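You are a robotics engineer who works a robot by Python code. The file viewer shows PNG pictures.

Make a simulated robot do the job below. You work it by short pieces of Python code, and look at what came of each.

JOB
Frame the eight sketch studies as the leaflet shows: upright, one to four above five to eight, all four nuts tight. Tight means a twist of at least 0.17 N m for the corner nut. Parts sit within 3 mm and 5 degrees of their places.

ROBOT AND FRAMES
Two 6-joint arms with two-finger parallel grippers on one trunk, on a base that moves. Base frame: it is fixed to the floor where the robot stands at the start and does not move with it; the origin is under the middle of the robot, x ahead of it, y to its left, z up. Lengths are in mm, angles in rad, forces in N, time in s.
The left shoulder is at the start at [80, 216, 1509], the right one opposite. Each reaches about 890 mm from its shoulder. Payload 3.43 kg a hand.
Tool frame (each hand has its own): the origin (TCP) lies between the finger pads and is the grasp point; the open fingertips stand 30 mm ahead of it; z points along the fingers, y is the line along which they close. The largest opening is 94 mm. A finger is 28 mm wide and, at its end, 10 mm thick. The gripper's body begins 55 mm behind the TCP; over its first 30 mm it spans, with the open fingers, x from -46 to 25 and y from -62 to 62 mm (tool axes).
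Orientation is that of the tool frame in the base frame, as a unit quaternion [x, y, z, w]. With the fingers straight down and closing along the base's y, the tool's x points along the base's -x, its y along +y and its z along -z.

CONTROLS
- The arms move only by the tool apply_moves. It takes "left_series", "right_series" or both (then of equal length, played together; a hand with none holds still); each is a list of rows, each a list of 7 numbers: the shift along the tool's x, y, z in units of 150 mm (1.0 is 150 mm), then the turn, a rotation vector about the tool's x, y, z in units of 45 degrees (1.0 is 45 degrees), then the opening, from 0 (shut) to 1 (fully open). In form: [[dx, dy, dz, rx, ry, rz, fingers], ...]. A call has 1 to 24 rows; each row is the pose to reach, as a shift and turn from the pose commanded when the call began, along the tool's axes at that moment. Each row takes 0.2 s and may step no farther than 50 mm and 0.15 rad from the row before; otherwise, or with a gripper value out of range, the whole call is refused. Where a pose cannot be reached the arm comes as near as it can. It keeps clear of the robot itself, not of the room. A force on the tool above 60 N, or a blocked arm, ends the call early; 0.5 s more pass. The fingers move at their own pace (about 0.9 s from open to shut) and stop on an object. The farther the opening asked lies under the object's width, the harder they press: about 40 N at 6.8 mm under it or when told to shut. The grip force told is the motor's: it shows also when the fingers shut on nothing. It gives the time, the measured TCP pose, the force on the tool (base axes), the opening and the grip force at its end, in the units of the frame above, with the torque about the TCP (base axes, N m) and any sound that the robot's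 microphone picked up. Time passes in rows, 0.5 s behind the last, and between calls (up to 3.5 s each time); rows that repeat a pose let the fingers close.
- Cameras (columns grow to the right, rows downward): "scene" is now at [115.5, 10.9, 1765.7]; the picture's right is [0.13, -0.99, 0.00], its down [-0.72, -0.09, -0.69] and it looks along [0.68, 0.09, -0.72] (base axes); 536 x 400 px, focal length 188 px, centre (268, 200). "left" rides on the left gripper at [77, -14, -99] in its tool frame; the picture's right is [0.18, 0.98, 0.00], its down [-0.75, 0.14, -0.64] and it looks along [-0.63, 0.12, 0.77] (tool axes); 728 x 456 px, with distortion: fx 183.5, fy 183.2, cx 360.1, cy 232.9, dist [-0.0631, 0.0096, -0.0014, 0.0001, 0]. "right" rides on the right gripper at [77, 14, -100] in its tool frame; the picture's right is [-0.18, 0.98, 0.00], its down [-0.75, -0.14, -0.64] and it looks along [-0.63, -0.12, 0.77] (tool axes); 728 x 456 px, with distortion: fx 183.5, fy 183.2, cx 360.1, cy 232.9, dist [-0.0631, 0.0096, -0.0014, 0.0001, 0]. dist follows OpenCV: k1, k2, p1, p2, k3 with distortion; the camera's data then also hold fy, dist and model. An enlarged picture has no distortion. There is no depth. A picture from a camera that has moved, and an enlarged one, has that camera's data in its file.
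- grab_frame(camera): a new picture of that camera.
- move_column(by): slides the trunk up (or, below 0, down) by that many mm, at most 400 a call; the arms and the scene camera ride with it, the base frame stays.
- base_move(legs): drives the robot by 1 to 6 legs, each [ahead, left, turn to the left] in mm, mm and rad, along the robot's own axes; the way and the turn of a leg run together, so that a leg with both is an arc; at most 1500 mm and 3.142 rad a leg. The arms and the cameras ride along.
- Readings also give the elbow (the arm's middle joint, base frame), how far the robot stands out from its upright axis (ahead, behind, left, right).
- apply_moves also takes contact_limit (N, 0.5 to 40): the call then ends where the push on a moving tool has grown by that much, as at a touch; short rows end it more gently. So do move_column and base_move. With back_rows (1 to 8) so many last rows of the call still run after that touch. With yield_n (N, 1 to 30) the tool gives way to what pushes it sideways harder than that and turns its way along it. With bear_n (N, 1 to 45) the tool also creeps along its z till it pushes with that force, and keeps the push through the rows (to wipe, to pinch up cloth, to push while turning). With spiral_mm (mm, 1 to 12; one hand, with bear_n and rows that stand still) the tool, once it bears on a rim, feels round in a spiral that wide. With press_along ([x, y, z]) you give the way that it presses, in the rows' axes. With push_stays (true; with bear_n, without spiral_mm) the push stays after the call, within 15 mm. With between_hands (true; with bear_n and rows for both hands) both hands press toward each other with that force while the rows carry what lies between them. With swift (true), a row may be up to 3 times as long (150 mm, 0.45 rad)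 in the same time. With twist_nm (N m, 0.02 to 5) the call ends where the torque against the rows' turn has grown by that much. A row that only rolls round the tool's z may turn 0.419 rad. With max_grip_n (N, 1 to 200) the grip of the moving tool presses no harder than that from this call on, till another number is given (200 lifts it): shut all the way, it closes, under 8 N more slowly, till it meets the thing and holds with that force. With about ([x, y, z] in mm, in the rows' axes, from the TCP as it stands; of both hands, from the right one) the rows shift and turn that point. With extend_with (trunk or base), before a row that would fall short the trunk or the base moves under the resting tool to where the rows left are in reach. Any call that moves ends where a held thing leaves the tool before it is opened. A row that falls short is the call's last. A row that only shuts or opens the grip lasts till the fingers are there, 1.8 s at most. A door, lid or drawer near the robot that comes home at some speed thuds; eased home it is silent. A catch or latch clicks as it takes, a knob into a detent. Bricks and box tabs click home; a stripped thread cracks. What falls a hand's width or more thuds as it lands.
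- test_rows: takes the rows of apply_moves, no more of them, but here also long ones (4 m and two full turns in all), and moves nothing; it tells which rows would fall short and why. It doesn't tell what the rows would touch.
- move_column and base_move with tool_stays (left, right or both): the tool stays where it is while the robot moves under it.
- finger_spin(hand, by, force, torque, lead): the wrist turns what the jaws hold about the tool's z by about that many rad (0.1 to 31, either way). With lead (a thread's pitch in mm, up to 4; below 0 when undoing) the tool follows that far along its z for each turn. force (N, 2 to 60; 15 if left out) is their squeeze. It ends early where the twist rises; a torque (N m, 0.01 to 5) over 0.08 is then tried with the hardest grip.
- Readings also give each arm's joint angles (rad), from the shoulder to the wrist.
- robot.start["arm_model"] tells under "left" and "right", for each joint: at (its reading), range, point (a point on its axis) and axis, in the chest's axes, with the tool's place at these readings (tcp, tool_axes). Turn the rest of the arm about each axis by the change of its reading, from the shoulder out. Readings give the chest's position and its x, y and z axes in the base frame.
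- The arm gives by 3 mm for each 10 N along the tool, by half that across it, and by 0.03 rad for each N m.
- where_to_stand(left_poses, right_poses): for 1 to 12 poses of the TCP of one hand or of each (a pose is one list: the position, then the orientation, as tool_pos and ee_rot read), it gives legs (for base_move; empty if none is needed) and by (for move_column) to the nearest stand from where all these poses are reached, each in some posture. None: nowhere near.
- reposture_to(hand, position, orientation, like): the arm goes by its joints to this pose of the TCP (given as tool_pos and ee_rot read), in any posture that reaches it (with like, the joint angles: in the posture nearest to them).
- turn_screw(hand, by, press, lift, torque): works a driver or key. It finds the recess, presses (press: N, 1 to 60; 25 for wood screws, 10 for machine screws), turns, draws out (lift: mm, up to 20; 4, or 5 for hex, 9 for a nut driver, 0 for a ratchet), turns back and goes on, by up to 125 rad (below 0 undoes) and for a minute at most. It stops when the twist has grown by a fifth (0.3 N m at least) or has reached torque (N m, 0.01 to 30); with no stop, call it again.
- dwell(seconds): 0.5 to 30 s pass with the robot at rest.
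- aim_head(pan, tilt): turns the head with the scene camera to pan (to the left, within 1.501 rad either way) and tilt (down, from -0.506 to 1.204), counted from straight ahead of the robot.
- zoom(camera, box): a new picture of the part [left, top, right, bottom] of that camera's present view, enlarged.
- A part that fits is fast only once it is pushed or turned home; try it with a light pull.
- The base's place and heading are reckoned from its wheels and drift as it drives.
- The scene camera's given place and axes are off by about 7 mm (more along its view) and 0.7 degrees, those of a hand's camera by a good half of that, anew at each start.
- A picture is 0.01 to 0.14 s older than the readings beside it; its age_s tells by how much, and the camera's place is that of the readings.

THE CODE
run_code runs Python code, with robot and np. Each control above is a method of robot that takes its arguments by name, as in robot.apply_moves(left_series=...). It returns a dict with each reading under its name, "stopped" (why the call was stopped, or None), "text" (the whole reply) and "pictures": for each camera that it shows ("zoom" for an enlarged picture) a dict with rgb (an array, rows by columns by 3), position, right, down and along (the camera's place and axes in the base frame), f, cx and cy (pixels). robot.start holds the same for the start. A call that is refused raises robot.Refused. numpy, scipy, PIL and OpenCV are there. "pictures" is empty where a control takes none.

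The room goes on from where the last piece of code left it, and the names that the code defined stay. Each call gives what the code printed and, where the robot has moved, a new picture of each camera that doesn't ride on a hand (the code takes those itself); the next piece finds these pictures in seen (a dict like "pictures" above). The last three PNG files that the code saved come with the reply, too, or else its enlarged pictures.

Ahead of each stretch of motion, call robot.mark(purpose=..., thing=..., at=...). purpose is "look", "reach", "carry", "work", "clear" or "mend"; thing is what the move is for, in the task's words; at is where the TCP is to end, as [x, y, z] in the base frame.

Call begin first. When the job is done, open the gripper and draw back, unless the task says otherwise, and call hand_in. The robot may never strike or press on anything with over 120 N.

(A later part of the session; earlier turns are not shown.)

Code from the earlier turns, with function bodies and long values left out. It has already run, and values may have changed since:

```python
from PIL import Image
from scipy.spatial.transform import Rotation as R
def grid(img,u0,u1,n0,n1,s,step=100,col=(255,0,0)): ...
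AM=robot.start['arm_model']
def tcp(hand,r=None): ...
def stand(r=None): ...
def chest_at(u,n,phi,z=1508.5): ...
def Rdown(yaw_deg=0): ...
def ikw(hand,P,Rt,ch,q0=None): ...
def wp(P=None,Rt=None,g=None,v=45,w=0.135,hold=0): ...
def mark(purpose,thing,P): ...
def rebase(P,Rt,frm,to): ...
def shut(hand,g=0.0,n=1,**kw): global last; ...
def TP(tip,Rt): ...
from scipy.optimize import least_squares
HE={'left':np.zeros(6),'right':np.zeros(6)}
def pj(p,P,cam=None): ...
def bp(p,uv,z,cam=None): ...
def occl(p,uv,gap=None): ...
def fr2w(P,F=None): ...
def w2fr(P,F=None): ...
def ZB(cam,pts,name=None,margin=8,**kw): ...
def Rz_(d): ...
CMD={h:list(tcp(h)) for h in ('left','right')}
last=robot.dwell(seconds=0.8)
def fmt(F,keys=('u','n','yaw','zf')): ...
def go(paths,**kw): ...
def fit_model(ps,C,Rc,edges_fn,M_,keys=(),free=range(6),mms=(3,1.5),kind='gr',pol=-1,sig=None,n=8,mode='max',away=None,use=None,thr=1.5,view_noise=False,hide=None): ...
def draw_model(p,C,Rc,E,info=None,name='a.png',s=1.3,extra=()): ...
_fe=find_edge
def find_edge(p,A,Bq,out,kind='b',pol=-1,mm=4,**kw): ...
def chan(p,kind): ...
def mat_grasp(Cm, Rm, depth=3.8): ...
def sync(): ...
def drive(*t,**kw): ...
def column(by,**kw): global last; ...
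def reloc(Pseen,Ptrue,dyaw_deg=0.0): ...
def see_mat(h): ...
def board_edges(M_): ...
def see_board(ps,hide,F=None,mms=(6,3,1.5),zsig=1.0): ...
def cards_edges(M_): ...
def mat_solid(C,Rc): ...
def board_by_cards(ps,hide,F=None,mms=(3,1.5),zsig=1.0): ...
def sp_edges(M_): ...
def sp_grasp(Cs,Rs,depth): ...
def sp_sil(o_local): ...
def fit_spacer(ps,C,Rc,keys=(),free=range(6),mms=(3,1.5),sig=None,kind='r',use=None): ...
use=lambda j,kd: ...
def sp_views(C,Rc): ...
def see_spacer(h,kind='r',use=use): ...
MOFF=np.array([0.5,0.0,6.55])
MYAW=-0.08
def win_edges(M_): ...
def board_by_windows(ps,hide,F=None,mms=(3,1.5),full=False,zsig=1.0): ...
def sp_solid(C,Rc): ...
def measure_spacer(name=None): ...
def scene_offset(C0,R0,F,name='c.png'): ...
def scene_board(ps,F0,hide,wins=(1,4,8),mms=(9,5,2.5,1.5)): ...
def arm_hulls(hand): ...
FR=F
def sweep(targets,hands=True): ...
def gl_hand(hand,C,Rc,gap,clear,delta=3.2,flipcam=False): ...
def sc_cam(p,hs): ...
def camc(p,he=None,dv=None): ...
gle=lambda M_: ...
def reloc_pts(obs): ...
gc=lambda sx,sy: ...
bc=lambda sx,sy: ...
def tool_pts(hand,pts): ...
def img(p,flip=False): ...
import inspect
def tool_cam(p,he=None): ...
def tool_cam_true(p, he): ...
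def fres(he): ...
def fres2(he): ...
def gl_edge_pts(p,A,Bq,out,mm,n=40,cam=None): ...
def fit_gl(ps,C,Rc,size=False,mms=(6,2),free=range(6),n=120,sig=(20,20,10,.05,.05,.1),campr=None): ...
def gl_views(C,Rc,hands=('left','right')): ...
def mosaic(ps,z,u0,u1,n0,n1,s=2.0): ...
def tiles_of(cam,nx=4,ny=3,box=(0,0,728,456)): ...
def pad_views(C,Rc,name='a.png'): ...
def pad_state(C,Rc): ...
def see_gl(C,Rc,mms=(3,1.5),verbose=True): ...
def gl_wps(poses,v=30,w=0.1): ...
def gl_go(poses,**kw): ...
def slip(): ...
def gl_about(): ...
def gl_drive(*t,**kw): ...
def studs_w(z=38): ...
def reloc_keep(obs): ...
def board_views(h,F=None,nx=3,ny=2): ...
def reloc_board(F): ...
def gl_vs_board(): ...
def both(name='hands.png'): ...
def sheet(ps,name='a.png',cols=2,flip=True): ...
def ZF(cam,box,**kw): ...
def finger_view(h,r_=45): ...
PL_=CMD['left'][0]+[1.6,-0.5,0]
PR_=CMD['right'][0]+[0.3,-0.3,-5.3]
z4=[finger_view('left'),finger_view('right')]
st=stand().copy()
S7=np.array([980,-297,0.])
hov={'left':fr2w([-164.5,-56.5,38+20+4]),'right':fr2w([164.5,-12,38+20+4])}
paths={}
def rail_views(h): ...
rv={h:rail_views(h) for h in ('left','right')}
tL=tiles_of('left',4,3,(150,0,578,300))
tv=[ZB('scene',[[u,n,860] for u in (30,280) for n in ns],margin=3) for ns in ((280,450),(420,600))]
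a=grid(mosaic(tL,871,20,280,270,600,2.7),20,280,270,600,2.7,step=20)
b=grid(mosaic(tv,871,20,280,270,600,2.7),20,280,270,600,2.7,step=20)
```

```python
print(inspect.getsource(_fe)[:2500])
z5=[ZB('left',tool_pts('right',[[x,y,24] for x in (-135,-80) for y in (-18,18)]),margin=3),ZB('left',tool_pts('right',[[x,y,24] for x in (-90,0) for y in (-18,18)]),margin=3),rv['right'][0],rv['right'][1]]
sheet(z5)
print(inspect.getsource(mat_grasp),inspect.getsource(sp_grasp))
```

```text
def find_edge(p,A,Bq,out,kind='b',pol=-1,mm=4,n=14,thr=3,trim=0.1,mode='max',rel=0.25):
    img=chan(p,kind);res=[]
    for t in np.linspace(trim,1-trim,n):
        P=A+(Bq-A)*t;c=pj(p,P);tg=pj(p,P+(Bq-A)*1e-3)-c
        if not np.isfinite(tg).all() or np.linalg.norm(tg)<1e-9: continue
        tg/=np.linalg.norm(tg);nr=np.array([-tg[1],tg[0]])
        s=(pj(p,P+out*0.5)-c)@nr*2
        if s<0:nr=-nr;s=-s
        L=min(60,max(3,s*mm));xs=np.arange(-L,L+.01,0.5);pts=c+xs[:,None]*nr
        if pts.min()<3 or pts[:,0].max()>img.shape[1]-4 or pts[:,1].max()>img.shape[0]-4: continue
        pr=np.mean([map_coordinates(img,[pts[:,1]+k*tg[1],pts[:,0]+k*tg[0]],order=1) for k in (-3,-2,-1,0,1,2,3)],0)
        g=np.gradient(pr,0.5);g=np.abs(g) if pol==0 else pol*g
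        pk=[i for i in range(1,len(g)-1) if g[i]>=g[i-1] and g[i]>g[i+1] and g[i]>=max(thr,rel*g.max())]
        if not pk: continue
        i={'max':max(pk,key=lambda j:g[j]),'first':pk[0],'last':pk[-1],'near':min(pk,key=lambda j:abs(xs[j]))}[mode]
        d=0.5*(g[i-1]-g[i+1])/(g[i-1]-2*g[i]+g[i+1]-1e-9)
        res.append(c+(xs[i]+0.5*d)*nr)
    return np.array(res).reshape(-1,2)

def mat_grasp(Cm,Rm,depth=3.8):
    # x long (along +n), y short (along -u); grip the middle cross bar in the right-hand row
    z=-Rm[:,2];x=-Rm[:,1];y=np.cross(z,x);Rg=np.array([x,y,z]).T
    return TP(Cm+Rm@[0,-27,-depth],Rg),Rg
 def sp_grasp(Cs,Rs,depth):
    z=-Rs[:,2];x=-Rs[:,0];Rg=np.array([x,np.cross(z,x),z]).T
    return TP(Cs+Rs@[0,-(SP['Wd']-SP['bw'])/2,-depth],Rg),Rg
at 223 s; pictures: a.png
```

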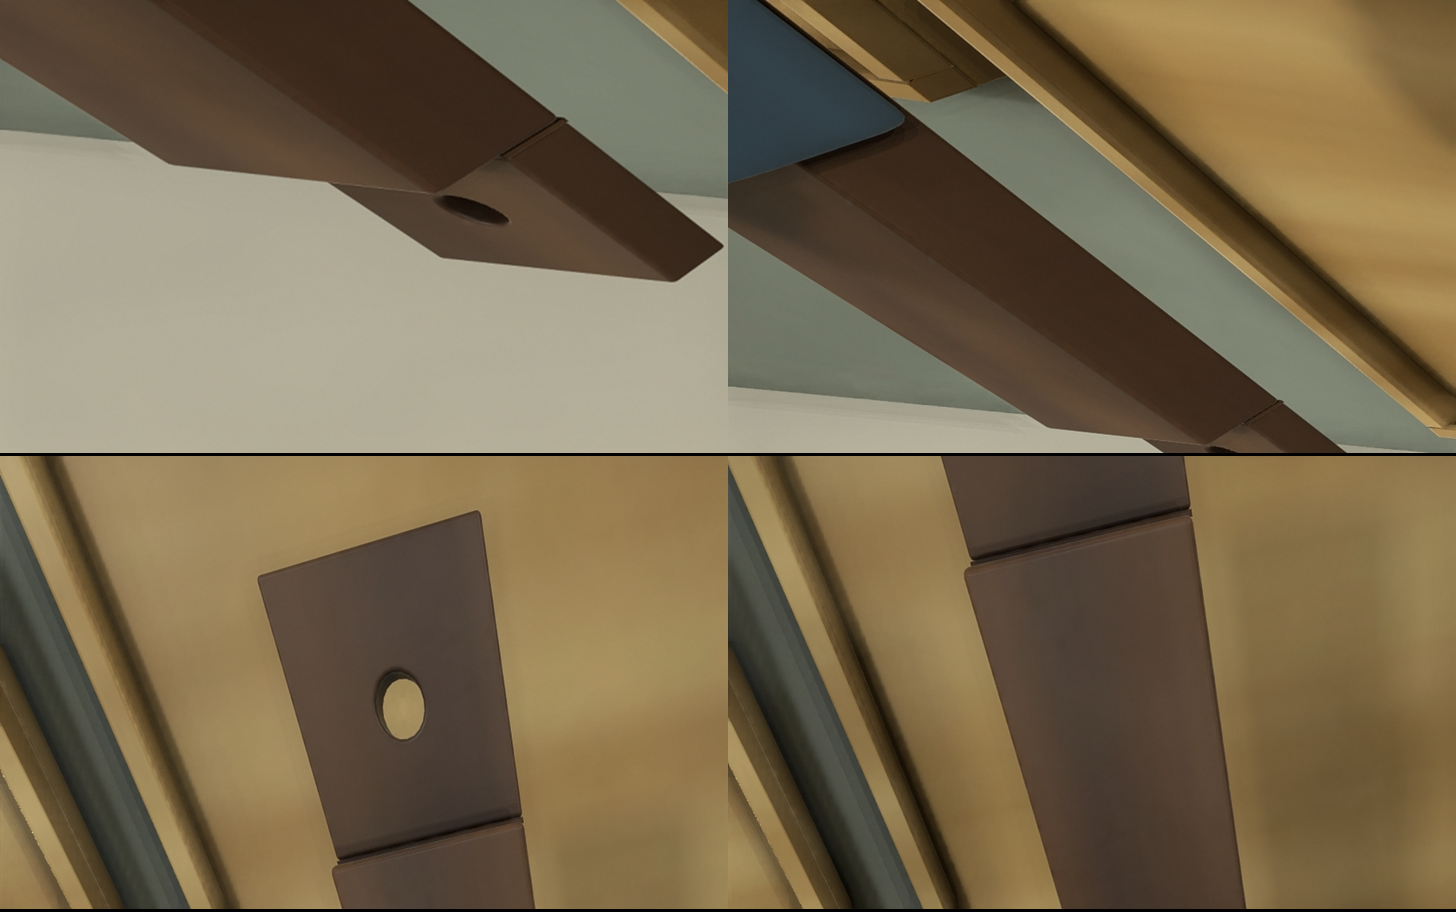

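```python
def fit_pts(obs,C,Rc,par,free=range(6),sigp=None,psig=(20,20,10,.1,.1,.1)):
    """obs: (picture, uv, function(par)->point in the thing's axes)"""
    ks=list(sigp or []);free=list(free);sc=np.array([1,1,1,.01,.01,.01])
    def un(y):
        x=np.zeros(6);x[free]=y[:len(free)]*sc[free];m=dict(par);m.update(zip(ks,y[len(free):]));return x,m
    def f(y):
        x,m=un(y);C_=C+x[:3];R_=R.from_rotvec(x[3:]).as_matrix()@Rc;e=[]
        for p,uv,fn in obs:
            X=C_+R_@np.array(fn(m) if callable(fn) else fn,float);o,M=camc(p);e.append((pj(p,X)-uv)*((X-o)@M[:,2])/p['f']/0.3)
        return np.r_[np.concatenate(e),x/psig,[(m[k]-par[k])/sigp[k] for k in ks]]
    s=least_squares(f,np.r_[np.zeros(len(free)),[par[k] for k in ks]]);x,m=un(s.x)
    return C+x[:3],R.from_rotvec(x[3:]).as_matrix()@Rc,{k:round(float(v),2) for k,v in m.items()},(s.fun[:2*len(obs)]*0.3).round(1)
a_,b_,c_=rv['right'][0],rv['right'][1],z5[0]
# rail axes: x = +u, y = +n, z up, origin at the middle of the underside
ob=[(a_,(257,121),lambda m:[m['W']/2,-m['L']/2,m['t']]),(a_,(481,54),lambda m:[-m['W']/2,-m['L']/2,m['t']]),(a_,(400,248),lambda m:[0,-104.5,m['t']]),
    (a_,(332,414),lambda m:[m['W']/2,-m['B']/2,m['T']]),(a_,(524,366),lambda m:[-m['W']/2,-m['B']/2,m['T']]),
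    (b_,(236,116),lambda m:[m['W']/2,-m['B']/2,m['T']]),(b_,(465,61),lambda m:[-m['W']/2,-m['B']/2,m['T']]),
    (c_,(441,258),lambda m:[m['W']/2,m['L']/2,m['t']]),(c_,(674,283),lambda m:[-m['W']/2,m['L']/2,m['t']]),(c_,(725,246),lambda m:[-m['W']/2,m['L']/2,0]),(c_,(471,210),lambda m:[0,104.5,m['t']]),
    (c_,(169,163),lambda m:[m['W']/2,m['B']/2,m['T']]),(c_,(437,193),lambda m:[-m['W']/2,m['B']/2,m['T']]),(c_,(560,117),lambda m:[-m['W']/2,m['B']/2,0])]
P,Rt=tcp('right')
C_,R_,m_,e_=fit_pts(ob,P+[0,12,-35],np.eye(3),dict(W=30,L=239,B=178,T=12,t=6),sigp=dict(W=.3,L=1,B=2,T=3,t=3))
print(C_.round(1),R.from_matrix(R_).as_rotvec(degrees=True).round(2),m_,e_);print('in tool',(Rt.T@(C_-P)).round(1),R.from_matrix(Rt@Rdown(0).T).as_rotvec(degrees=True).round(2))
```

```text
[450.6 417.3 916.2] [ 0.17  0.43 -1.79] {'W': 30.5, 'L': 239.0, 'B': 174.7, 'T': 13.75, 't': 6.81} [ 0.5 -0.9  0.1  0.3  0.  -0.6 -0.2 -0.4 -0.5  0.8 -0.2 -0.4 -0.5  0.6 -0.3 -0.1 -0.1  0.  -0.2  0.1  0.7  0.3 -0.   0.   0.2  0.2  0.3  0.1]
in tool [-9.5 -1.9 36.3] [ 0.11  0.2  -0.1 ]
at 223 s; pictures: none, as the robot has not moved
```

```python
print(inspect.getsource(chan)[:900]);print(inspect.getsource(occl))
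SR=dict(W=30.0,L=239.0,B=178.0,T=14.0,t=7.0,hole=104.5)
def srail_edges(m):
    A=lambda *v:np.array(v,float);E=[];c=0.4
    for s in (-1,1):
        E.append((A(s*m['W']/2,-m['B']/2+1,m['T']-c),A(s*m['W']/2,m['B']/2-1,m['T']-c),A(s,0,0),'side'))
        for e in (-1,1): E.append((A(s*m['W']/2,e*(m['B']/2+4),m['t']-c),A(s*m['W']/2,e*(m['L']/2-1),m['t']-c),A(s,0,0),'tabside'))
        E.append((A(-m['W']/2+1,s*m['L']/2,m['t']-c),A(m['W']/2-1,s*m['L']/2,m['t']-c),A(0,s,0),'end'))
    return E
Cq,Rq,mq,inf=fit_model(rv['right'],C_,np.eye(3),srail_edges,SR,free=range(6),mms=(4,1.5,1),kind='gg',pol=1,sig=[20,20,10,.05,.02,.1],n=12)
print(Cq.round(2),R.from_matrix(Rq).as_rotvec(degrees=True).round(2),inf['n'],inf['med'],inf['bad']);Pp,Rp=rv['right'][0]['tool'];print('in tool',(Rp.T@(Cq-Pp)).round(2),R.from_matrix(Rp@Rdown(0).T).as_rotvec(degrees=True).round(2))
print('hole',(Rq.T@(bp(a_,(400,248),(Cq+Rq@[0,-104.5,7])[2])-Cq)).round(2),'body end',(Rq.T@(bp(b_,[(236,116),(465,61)],(Cq+Rq@[0,-89,13.6])[2])-Cq).T).T.round(2))
draw_model(rv['right'][0],Cq,Rq,srail_edges(SR),inf,'a.png');draw_model(rv['right'][2],Cq,Rq,srail_edges(SR),inf,'b.png')
lz=[ZB('left',[[u,n,865] for u in (62,108) for n in ns],margin=3) for ns in ((305,355),(350,440))];sheet(lz,'c.png')
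```

```text
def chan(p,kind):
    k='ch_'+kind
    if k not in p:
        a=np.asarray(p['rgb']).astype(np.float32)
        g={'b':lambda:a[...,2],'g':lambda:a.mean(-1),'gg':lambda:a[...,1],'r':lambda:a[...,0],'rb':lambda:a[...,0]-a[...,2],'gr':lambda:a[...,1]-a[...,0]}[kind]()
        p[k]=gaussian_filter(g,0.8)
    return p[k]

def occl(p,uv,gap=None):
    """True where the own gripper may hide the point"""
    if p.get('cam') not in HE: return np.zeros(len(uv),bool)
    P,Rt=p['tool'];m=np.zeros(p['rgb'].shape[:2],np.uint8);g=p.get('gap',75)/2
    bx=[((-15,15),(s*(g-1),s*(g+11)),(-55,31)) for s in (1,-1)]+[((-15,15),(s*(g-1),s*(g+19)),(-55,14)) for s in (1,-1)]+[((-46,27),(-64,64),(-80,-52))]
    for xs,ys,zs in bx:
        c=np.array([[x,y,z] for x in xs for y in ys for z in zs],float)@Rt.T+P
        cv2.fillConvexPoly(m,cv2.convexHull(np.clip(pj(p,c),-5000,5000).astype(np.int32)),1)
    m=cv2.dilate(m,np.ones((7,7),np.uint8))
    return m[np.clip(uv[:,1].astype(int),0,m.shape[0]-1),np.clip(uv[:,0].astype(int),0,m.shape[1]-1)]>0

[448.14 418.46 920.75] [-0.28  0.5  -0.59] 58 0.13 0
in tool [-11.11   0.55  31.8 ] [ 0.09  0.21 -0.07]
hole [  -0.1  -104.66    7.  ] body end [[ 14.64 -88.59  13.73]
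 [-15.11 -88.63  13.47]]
at 223 s; pictures: a.png, b.png, c.png
```

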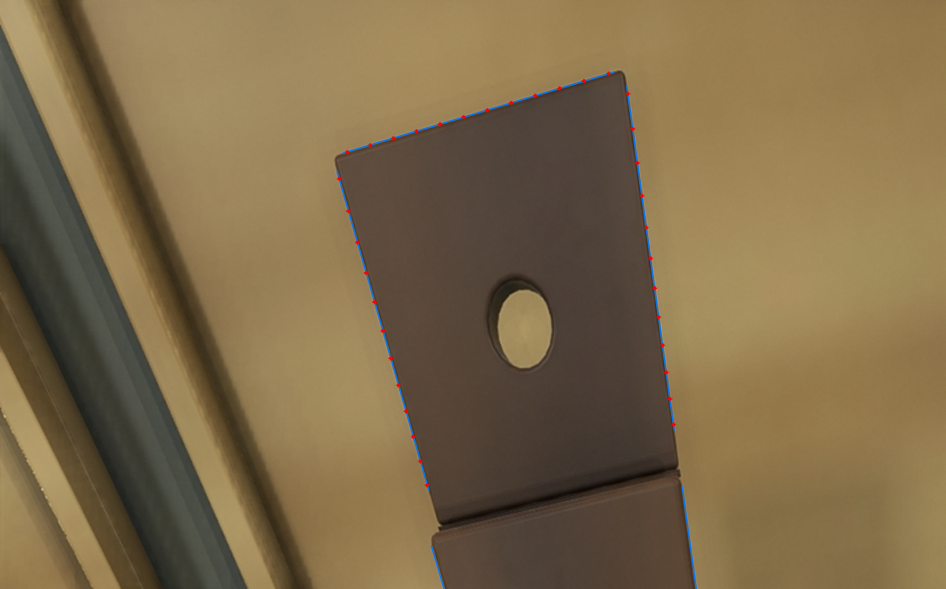

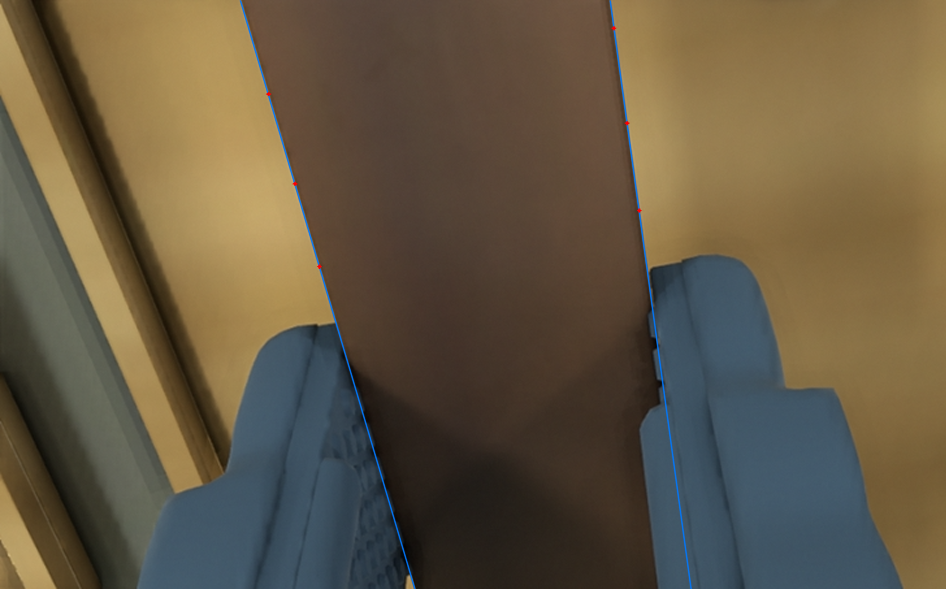

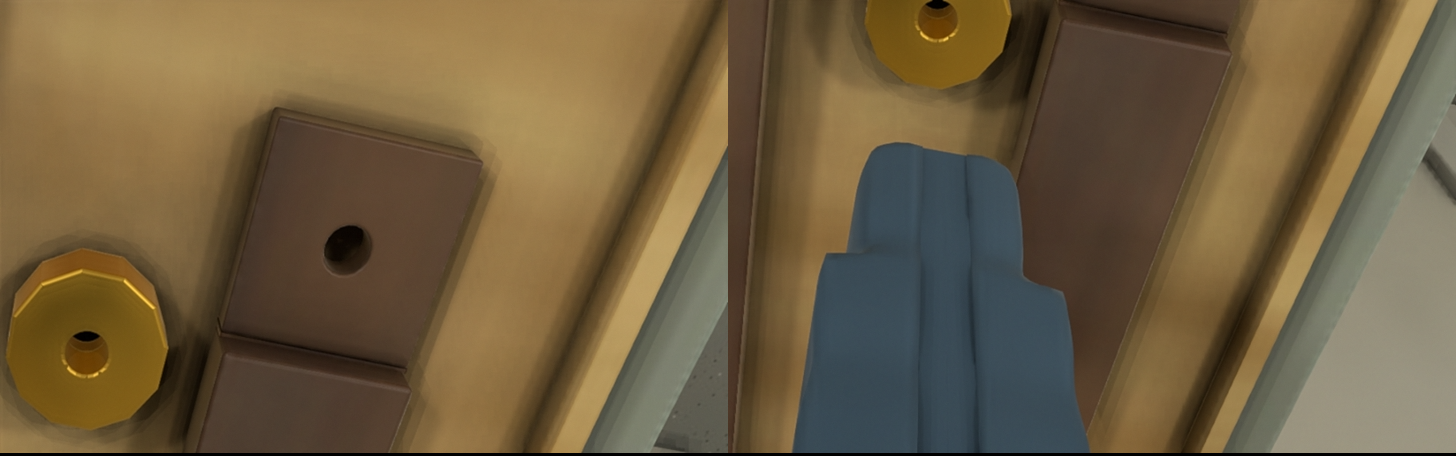

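```python
hl=bp(lz[0],(348,250),865);e1=bp(lz[1],[(502,55),(370,405)],871.6);print(hl.round(1),e1.round(1))
yawL=-np.degrees(np.arctan2(e1[1,0]-e1[0,0],e1[1,1]-e1[0,1]));print(yawL)
RL_=Rdown(0.2);t0=np.array([hl[0]-0.3,385,862.8]);t1=t0+[-10.5,-47,0.3];t2=np.array([t1[0],hl[1]+104.5-47,862.8])
print(t0,t1,t2)
mark('mend','left short rail',TP(t2,RL_))
go({'left':[wp(TP(t0+[0,0,26],RL_),RL_,44/94,v=25),wp(TP(t0,RL_),RL_,44/94,v=12)]},pre={'left':30/94},settle=0)
z4=[finger_view('left')];sheet(z4,cols=1)
```

```text
[ 83.9 329.7 865. ] [[ 69.2 346.7 871.6]
 [ 69.5 427.8 871.6]]
-0.1597418361531334
[ 83.621 385.    862.8  ] [ 73.121 338.    863.1  ] [ 73.121 387.228 862.8  ]
left P [ 83.3 384.4 893.6] z [-0.003  0.004 -1.   ] x [ 0.007 -1.    -0.004] F [ 0.7 -0.5  0.3] T [-0.   -0.01  0.01] gap 44.0 grip 0.0
  t 226.1 stand [ 288.504 -294.609    0.004] chest z 1350.2 ['stops so far: 1'] 
  resid left [-0.4 -0.6  0.8] [0.004 0.003 0.004] 7 rows
at 226 s; pictures: scene, a.png
```

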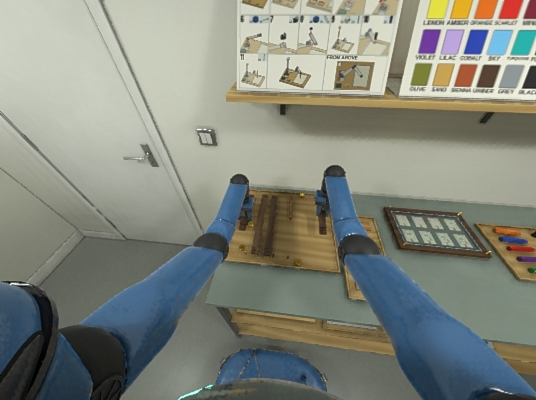

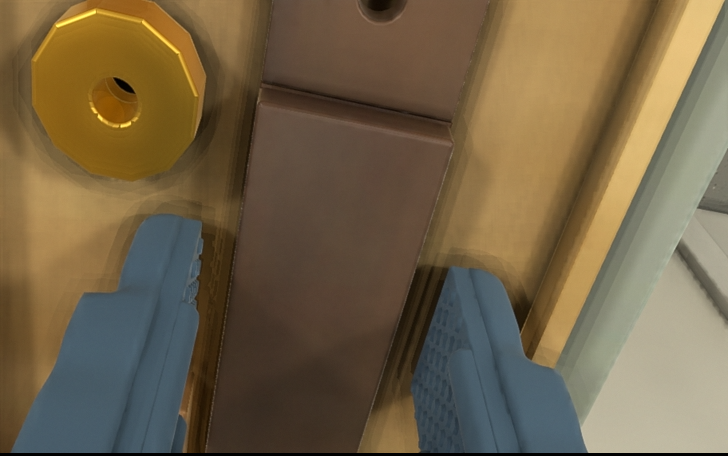

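```python
shut('left',0.0)
go({'left':[wp(TP(t0+[-10,-8,0.3],RL_),RL_,v=10),wp(TP(t1,RL_),RL_,v=20)]},blend=1.2)
go({'left':[wp(TP(t2,RL_),RL_,v=22)]},blend=1.2,pre={'left':37.5/94},post={'left':0.0})
rvl=rail_views('left');sheet(rvl)
```

```text
left P [ 83.4 384.2 893.8] z [-0.001  0.003 -1.   ] x [ 0.007 -1.    -0.003] F [-0.1  0.2  0.9] T [-0.16 -0.03  0.01] gap 30.1 grip 39.9
  t 227.0 stand [ 288.504 -294.609    0.004] chest z 1350.2 ['stops so far: 1'] 
left P [ 72.5 338.  893.4] z [ 0.001  0.002 -1.   ] x [ 0.007 -1.    -0.002] F [ 1.1 -0.2  0.4] T [0.16 0.02 0.02] gap 30.1 grip 39.3
  t 228.4 stand [ 288.559 -294.692    0.004] chest z 1350.2 ['stops so far: 1'] 
  resid left [-0.6  0.   0.3] [ 0.002 -0.001  0.004] 5 rows
left P [ 71.9 386.6 892. ] z [ 0.001 -0.003 -1.   ] x [-0.002 -1.     0.003] F [-0.3 -0.3  0.5] T [0.01 0.02 0.  ] gap 30.1 grip 39.9
  t 230.9 stand [ 288.559 -294.692    0.004] chest z 1350.2 ['stops so far: 1'] 
  resid left [-1.2 -0.7 -0.8] [-0.003 -0.001 -0.005] 6 rows
at 231 s; pictures: scene, a.png
```

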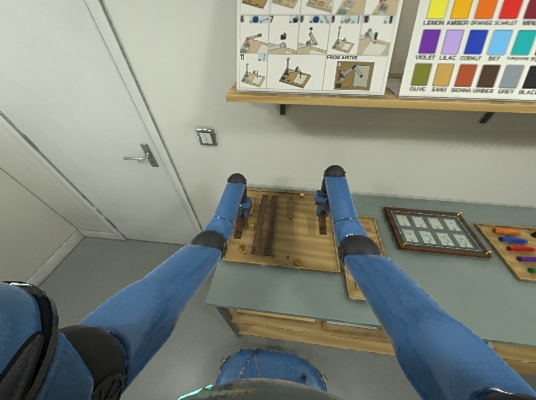

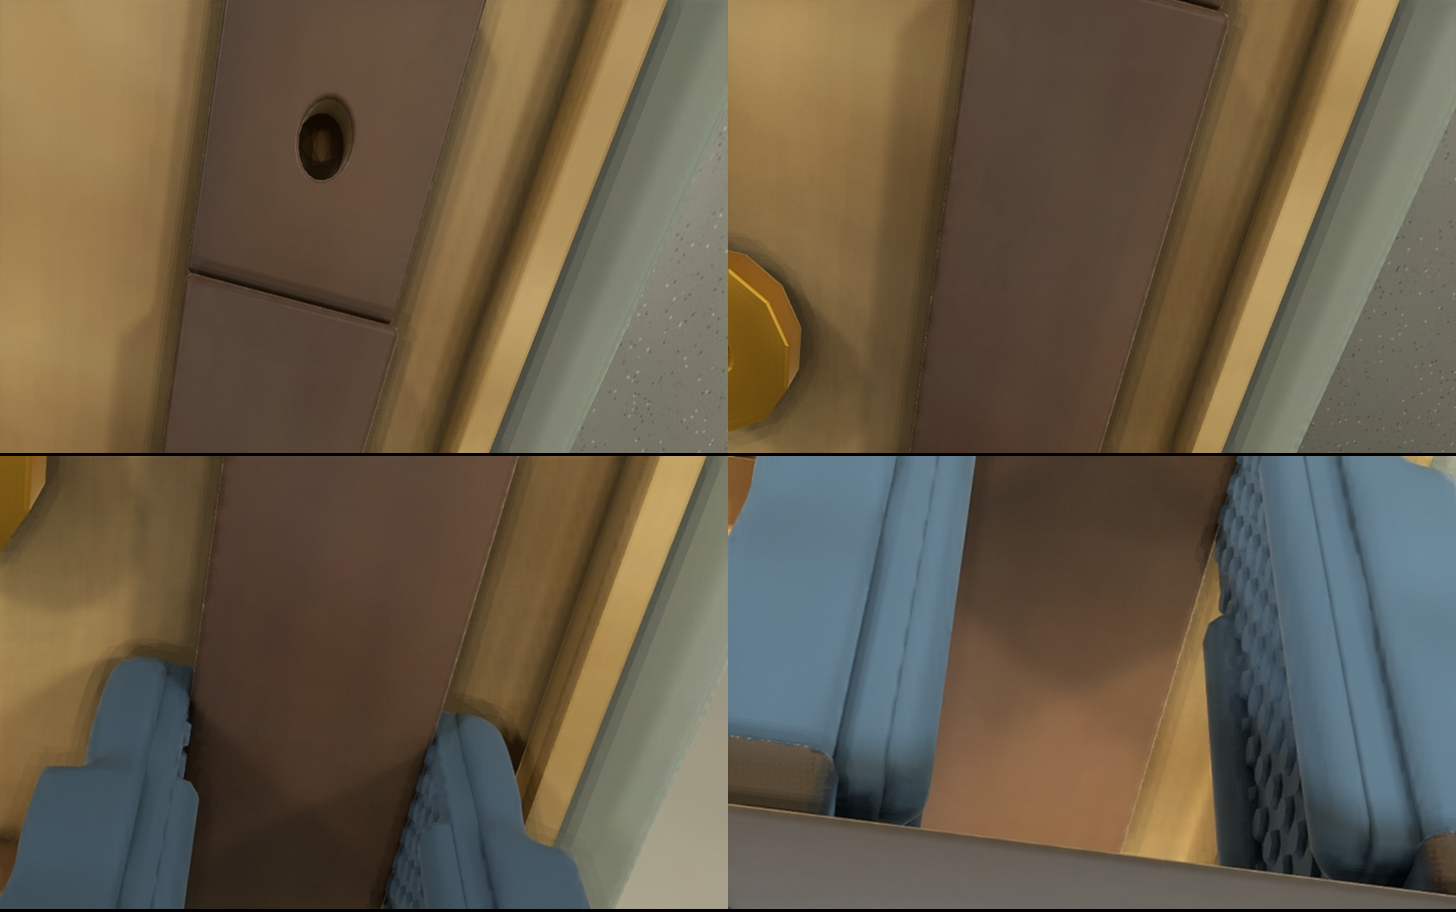

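```python
mark('mend','left short rail',CMD['left'][0]+[0,0,20])
go({'left':[wp(CMD['left'][0]+[0,0,20],None,v=10)]},settle=2)
print(last['left_mean force'] if 'left_mean force' in last else None)
def rail_views(h):
    return [ZB(h,tool_pts(h,[[x,y,26] for x in xs for y in (-22,22)]),margin=2) for xs in ((85,126),(35,90),(-10,40),(-75,-10))]
def held_rail(h,edges,M_,x0=0.0,show=None):
    ps=rail_views(h);Pp,Rp=ps[0]['tool'];R0=Rp@Rdown(0).T
    Cq,Rq,mq,inf=fit_model(ps,Pp+Rp@[x0,0,35.5],R0,edges,M_,free=range(6),mms=(5,1.5,1),kind='gg',pol=1,sig=[20,20,10,.05,.02,.1],n=12)
    t=Rp.T@(Cq-Pp);print(h,'in tool',t.round(2),'turn',R.from_matrix(R0.T@Rq).as_rotvec(degrees=True).round(2),inf['n'],inf['med'],inf['bad'])
    if show: draw_model(ps[0],Cq,Rq,edges(M_),inf,show)
    return (t,Rp.T@Rq),ps
SR.update(W=30.8,L=239.8,B=177.4)
hL,psl=held_rail('left',srail_edges,SR,0,'a.png');hR,psr=held_rail('right',srail_edges,SR,-11)
p=ZB('right',tool_pts('left',[[x,y,28] for x in (-125,20) for y in (-18,18)]),margin=3)
Pp,Rp=tcp('left');draw_model(p,Pp+Rp@hL[0],Rp@hL[1],srail_edges(SR),None,'b.png')
```

```text
left P [ 72.2 387.2 912.3] z [ 0.001 -0.003 -1.   ] x [-0.002 -1.     0.003] F [-0.2  0.1 -0.6] T [ 0.07  0.01 -0.02] gap 30.1 grip 40.0
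  t 232.2 stand [ 288.504 -294.609    0.004] chest z 1350.2 ['stops so far: 1'] 
  resid left [-0.5  0.2 -0.2] [-0.002 -0.001 -0.003] 6 rows
[-0.1, 0.13, -0.55]
left in tool [ 0.02  0.46 35.79] turn [-0.81  1.65  0.04] 44 0.22 1
right in tool [-10.74   0.21  35.03] turn [-0.3   0.5  -0.45] 67 0.08 0
at 232 s; pictures: scene, a.png, b.png
```

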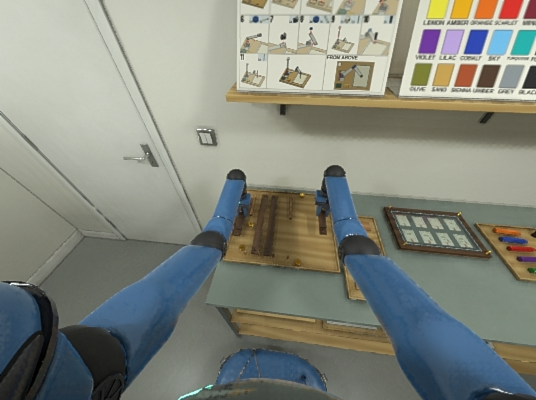

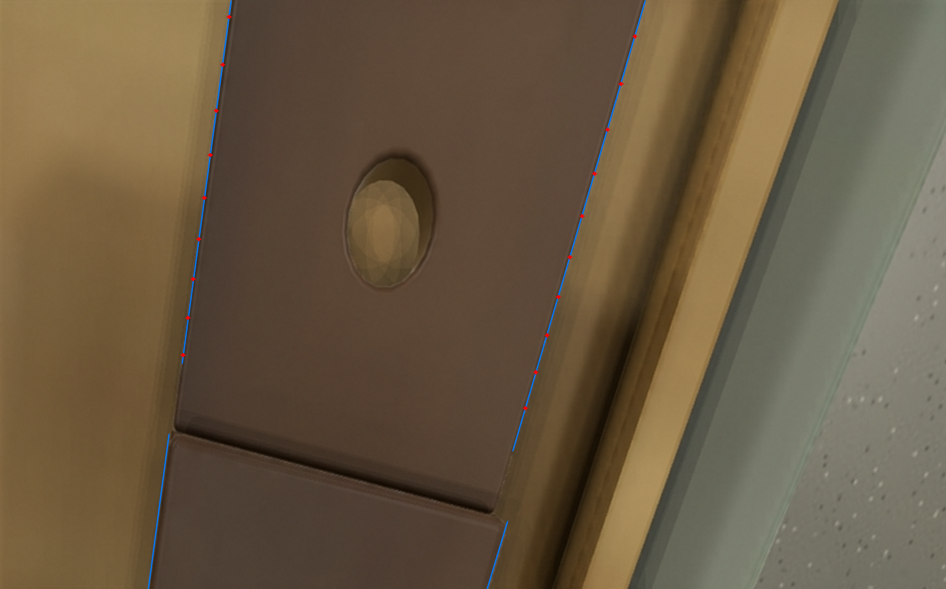

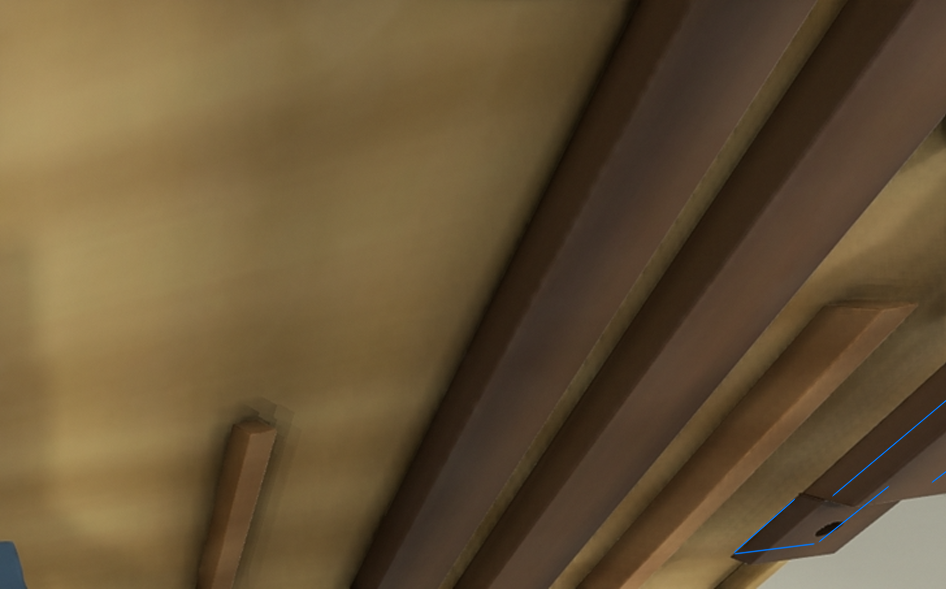

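```python
for cz in (1350,1310,1280,1250,1220):
    row=[]
    for tz in (862,882,900,930):
        ok=[]
        for hh in range(380,700,5):
            ch=chest_at(0,0,0,cz);P=np.array([-216,80+hh,tz+30.])
            q,e,pts=ikw('left',P,Rdown(0),ch,[0,0.7,0,1.0,0,-1.7,0])
            if e<0.3 and q[5]>-1.99: ok.append(hh)
        row.append((tz,ok[0],ok[-1]))
    print(cz,row)
print(AM['left']['range'] if 'range' in AM['left'] else AM['left'].keys())
```

```text
1350 [(862, 415, 635), (882, 465, 640), (900, 500, 645), (930, 540, 655)]
1310 [(862, 500, 645), (882, 530, 655), (900, 550, 660), (930, 580, 665)]
1280 [(862, 540, 655), (882, 565, 660), (900, 580, 665), (930, 605, 670)]
1250 [(862, 575, 665), (882, 590, 670), (900, 605, 670), (930, 625, 675)]
1220 [(862, 600, 670), (882, 615, 675), (900, 625, 675), (930, 640, 680)]
[[-1.8675, 1.8675], [-1.15192, 2.16421], [0.0, 0.0], [0.03491, 2.56563], [-2.86234, 2.86234], [-2.00713, 2.00713], [-3.00197, 3.00197]]
at 232 s; pictures: none, as the robot has not moved
```

```python
st=stand().copy();S7=np.array([980,-294,0.])
hov['left']=fr2w([-164.5,-2,38+20+4])
P,Rt=rebase(TP(hov['left'],Rdown(FR['yaw'])),Rdown(FR['yaw']),st,S7);print(P)
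mark('carry','short rails',P)
go({'left':[wp(CMD['left'][0]+[2,2,16],None,v=20),wp(P,Rt,v=30)]})
if last['left_finger_gap']>25 and not last['stopped']:
    mark('carry','short rails',TP(hov['left'],Rdown(0)))
    drive((S7[0]-150,S7[1]-10,0),(S7[0],S7[1],0)) if False else drive((S7[0],S7[1],0))
both()
```

```text
[120.922 414.748 952.857]
left P [122.2 415.8 952.5] z [ 0.001 -0.003 -1.   ] x [-0.002 -1.     0.003] F [ 0.1 -0.  -0.3] T [-0.01 -0.03  0.03] gap 30.1 grip 40.2
  t 233.6 stand [ 288.504 -294.609    0.004] chest z 1350.2 ['stops so far: 1'] 
  resid left [ 1.3  1.  -0.4] [-0.003 -0.001  0.   ] 5 rows
left P [819.4 414.3 952.5] z [ 0.002 -0.001 -1.   ] x [ 0.001 -1.     0.001] F [-0.6 -0.4 -0.2] T [ 0.    0.01 -0.01] gap 30.1 grip 40.2
right P [1147.   407.6  953.6] z [-0.002  0.001 -1.   ] x [ 0.003 -1.    -0.001] F [-0.7 -0.4 -0.9] T [ 0.01  0.01 -0.02] gap 30.0 grip 40.2
  t 237.7 stand [ 989.787 -295.509    0.016] chest z 1351.1 ['stops so far: 1']
at 238 s; pictures: scene, hands.png
```

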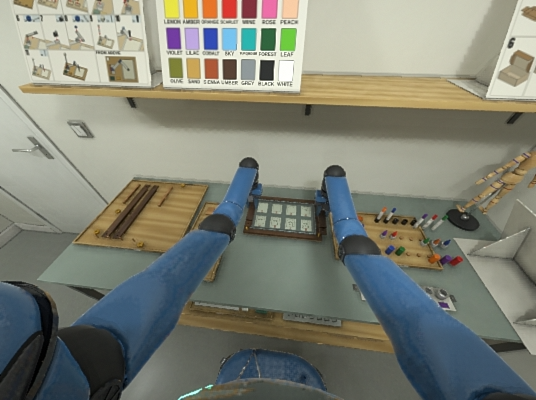

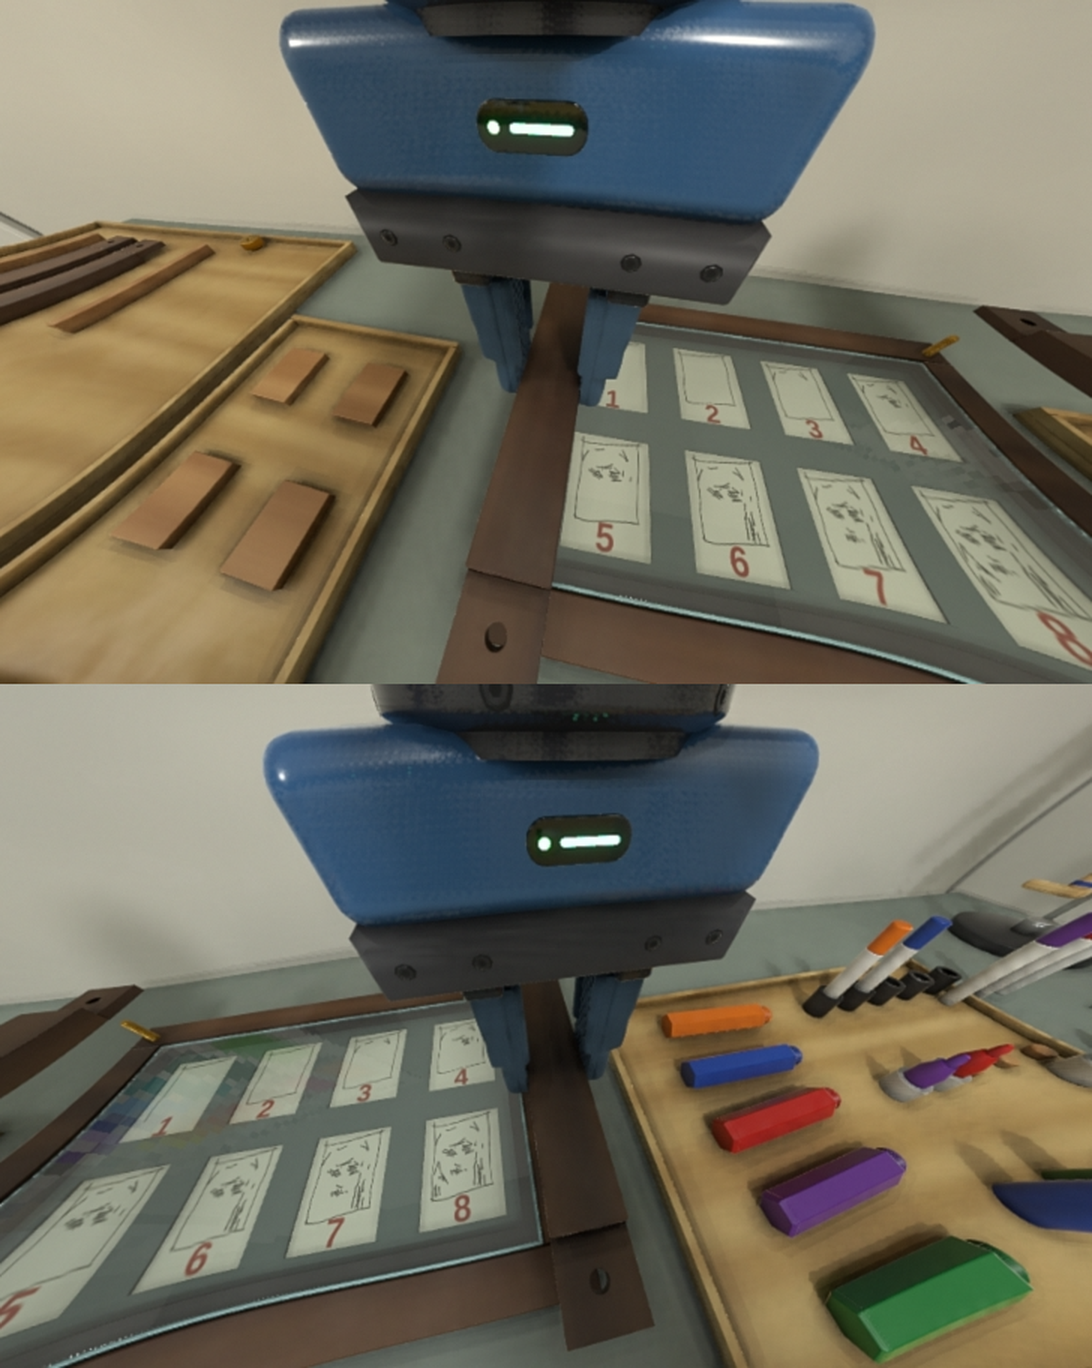

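```python
def rail_solid(h,held_,L=240,W=31,T=14):
    P,Rt=tcp(h);C=P+Rt@held_[0];Rc=Rt@held_[1]
    return np.array([C+Rc@[x*W/2,y*L/2,z] for x in (-1,1) for y in (-1,1) for z in (0,T)])
HELD={'left':hL,'right':hR}
def board_now(hands=('left','right'),mms=(4,2,1.5),F0=None,hide=None):
    out={}
    for h in hands:
        ps=board_views(h,F0);F,inf=board_by_windows(ps,hide,F=F0,mms=mms,zsig=2);out[h]=F;print(h,fmt(F),inf['n'],inf['med'],inf['bad'])
    return out,ps
Fh,_=board_now(mms=(10,7,4,2,1.5),F0=dict(FR,u=FR['u']-12),hide=[rail_solid(h,HELD[h]) for h in HELD])
p=ZB('left',[fr2w([x,y,10],Fh['left']) for x in (-180,100) for y in (-120,120)],margin=3);draw_model(p,fr2w(MOFF,Fh['left']),Rz_(Fh['left']['yaw']+MYAW),win_edges({}),name='a.png',s=1.5)
zf_=[ZB('left',[fr2w([x,y,z],Fh['left']) for x in (150,195) for y in (85,125) for z in (15,70)],margin=2),ZB('right',[fr2w([x,y,z],Fh['right']) for x in (-150,-185) for y in (85,125) for z in (15,70)],margin=2),
     ZB('left',tool_pts('left',[[x,y,28] for x in (92,117) for y in (-10,10)]),margin=2),ZB('right',tool_pts('right',[[x,y,28] for x in (82,106) for y in (-10,10)]),margin=2)];sheet(zf_,'b.png')
```

```text
left {'u': 972.48, 'n': 419.73, 'yaw': 0.39, 'zf': 860.72} 288 0.31 51
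right {'u': 970.46, 'n': 421.13, 'yaw': 0.6, 'zf': 862.23} 318 0.41 37
at 238 s; pictures: a.png, b.png
```

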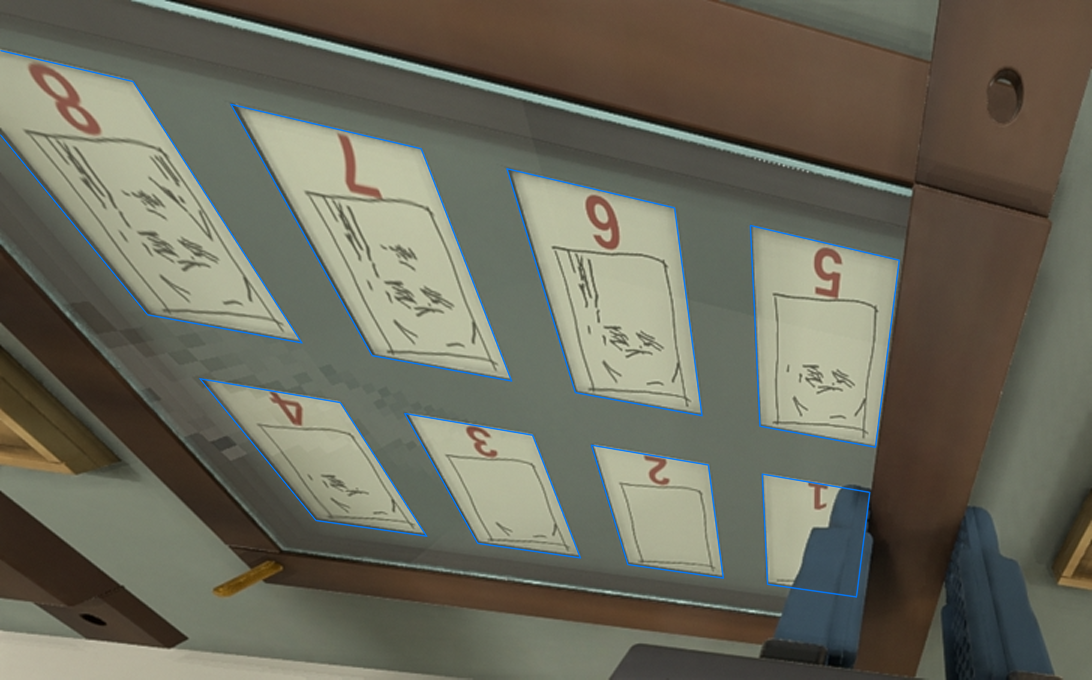

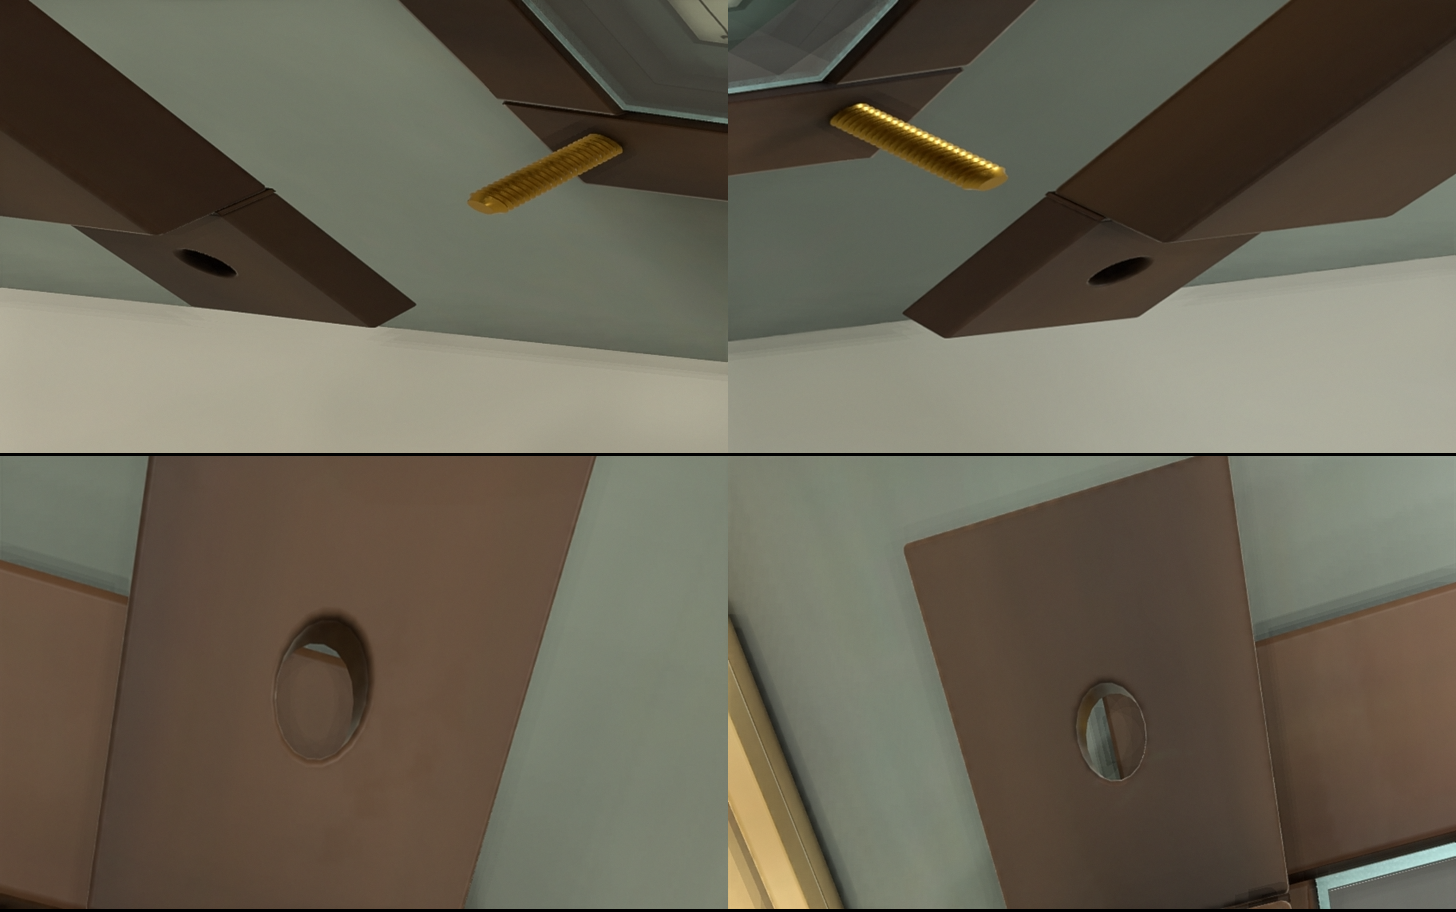

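```python
for p,b,t,h in ((zf_[0],(604,143),(488,204),'left'),(zf_[1],(122,114),(255,179),'right')):
    F=Fh[h];B_=bp(p,b,F['zf']+15.4);zs=np.linspace(885,915,301);d=[np.linalg.norm(bp(p,t,z)[:2]-B_[:2]) for z in zs]
    print(h,'stud base',w2fr(B_,F).round(1),'top above floor',round(zs[np.argmin(d)]-F['zf'],1),round(min(d),2))
def in_tool_z(p,uv,zt):
    o,M=tool_cam_true(p,HE[p['cam']]);uv=np.array(uv,float);d=M@[(uv[0]-p['cx'])/p['f'],(uv[1]-p['cy'])/p['f'],1];return o+d*(zt-o[2])/d[2]
hL,psl=held_rail('left',srail_edges,SR,0);hR,psr=held_rail('right',srail_edges,SR,-11)
for p,uv,hh in ((zf_[2],(322,233),hL),(zf_[3],(383,275),hR)):
    zt=(hh[0]+hh[1]@[0,-104.5,7])[2];print(p['cam'],'model hole',(hh[0]+hh[1]@[0,-104.5,7]).round(2),'seen',in_tool_z(p,uv,zt).round(2))
print(np.linalg.norm(in_tool_z(zf_[2],(275,233),28.5)-in_tool_z(zf_[2],(369,233),28.5)),np.linalg.norm(in_tool_z(zf_[3],(349,275),28.5)-in_tool_z(zf_[3],(417,275),28.5)))
print('far hole R by left cam',tool_cam_true(zf_[0],HE['left'])[0]*0,[ (tcp('right')[1].T@(bp(zf_[0],(206,263),z)-tcp('right')[0])).round(1) for z in (923,924,925,926)])
print('far hole L by right cam',[ (tcp('left')[1].T@(bp(zf_[1],(392,271),z)-tcp('left')[0])).round(1) for z in (923,924,925,926)])
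```

```text
left stud base [164.1 104.1  15.4] top above floor 37.7 0.34
right stud base [-164.5  104.6   15.4] top above floor 37.6 0.35
left in tool [-0.01  0.38 35.31] turn [-0.56  1.58 -0.04] 47 0.17 2
right in tool [-10.59   0.09  35.97] turn [-0.47  0.63 -0.44] 64 0.16 0
left model hole [104.42   0.25  27.29] seen [103.64   0.29  27.29]
right model hole [93.84  0.82 28.12] seen [93.89  0.95 28.12]
7.234609928714792 6.871636802077967
far hole R by left cam [ 0. -0. -0.] [array([-115.8,   -8.3,   30.7]), array([-114.4,   -5.8,   29.7]), array([-112.9,   -3.4,   28.7]), array([-111.5,   -0.9,   27.7])]
far hole L by right cam [array([-112.9,   11.9,   29.4]), array([-111.4,    9.6,   28.4]), array([-109.9,    7.2,   27.4]), array([-108.5,    4.8,   26.4])]
at 238 s; pictures: 1402_zoom.png, 1404_zoom.png, 1406_zoom.png
```

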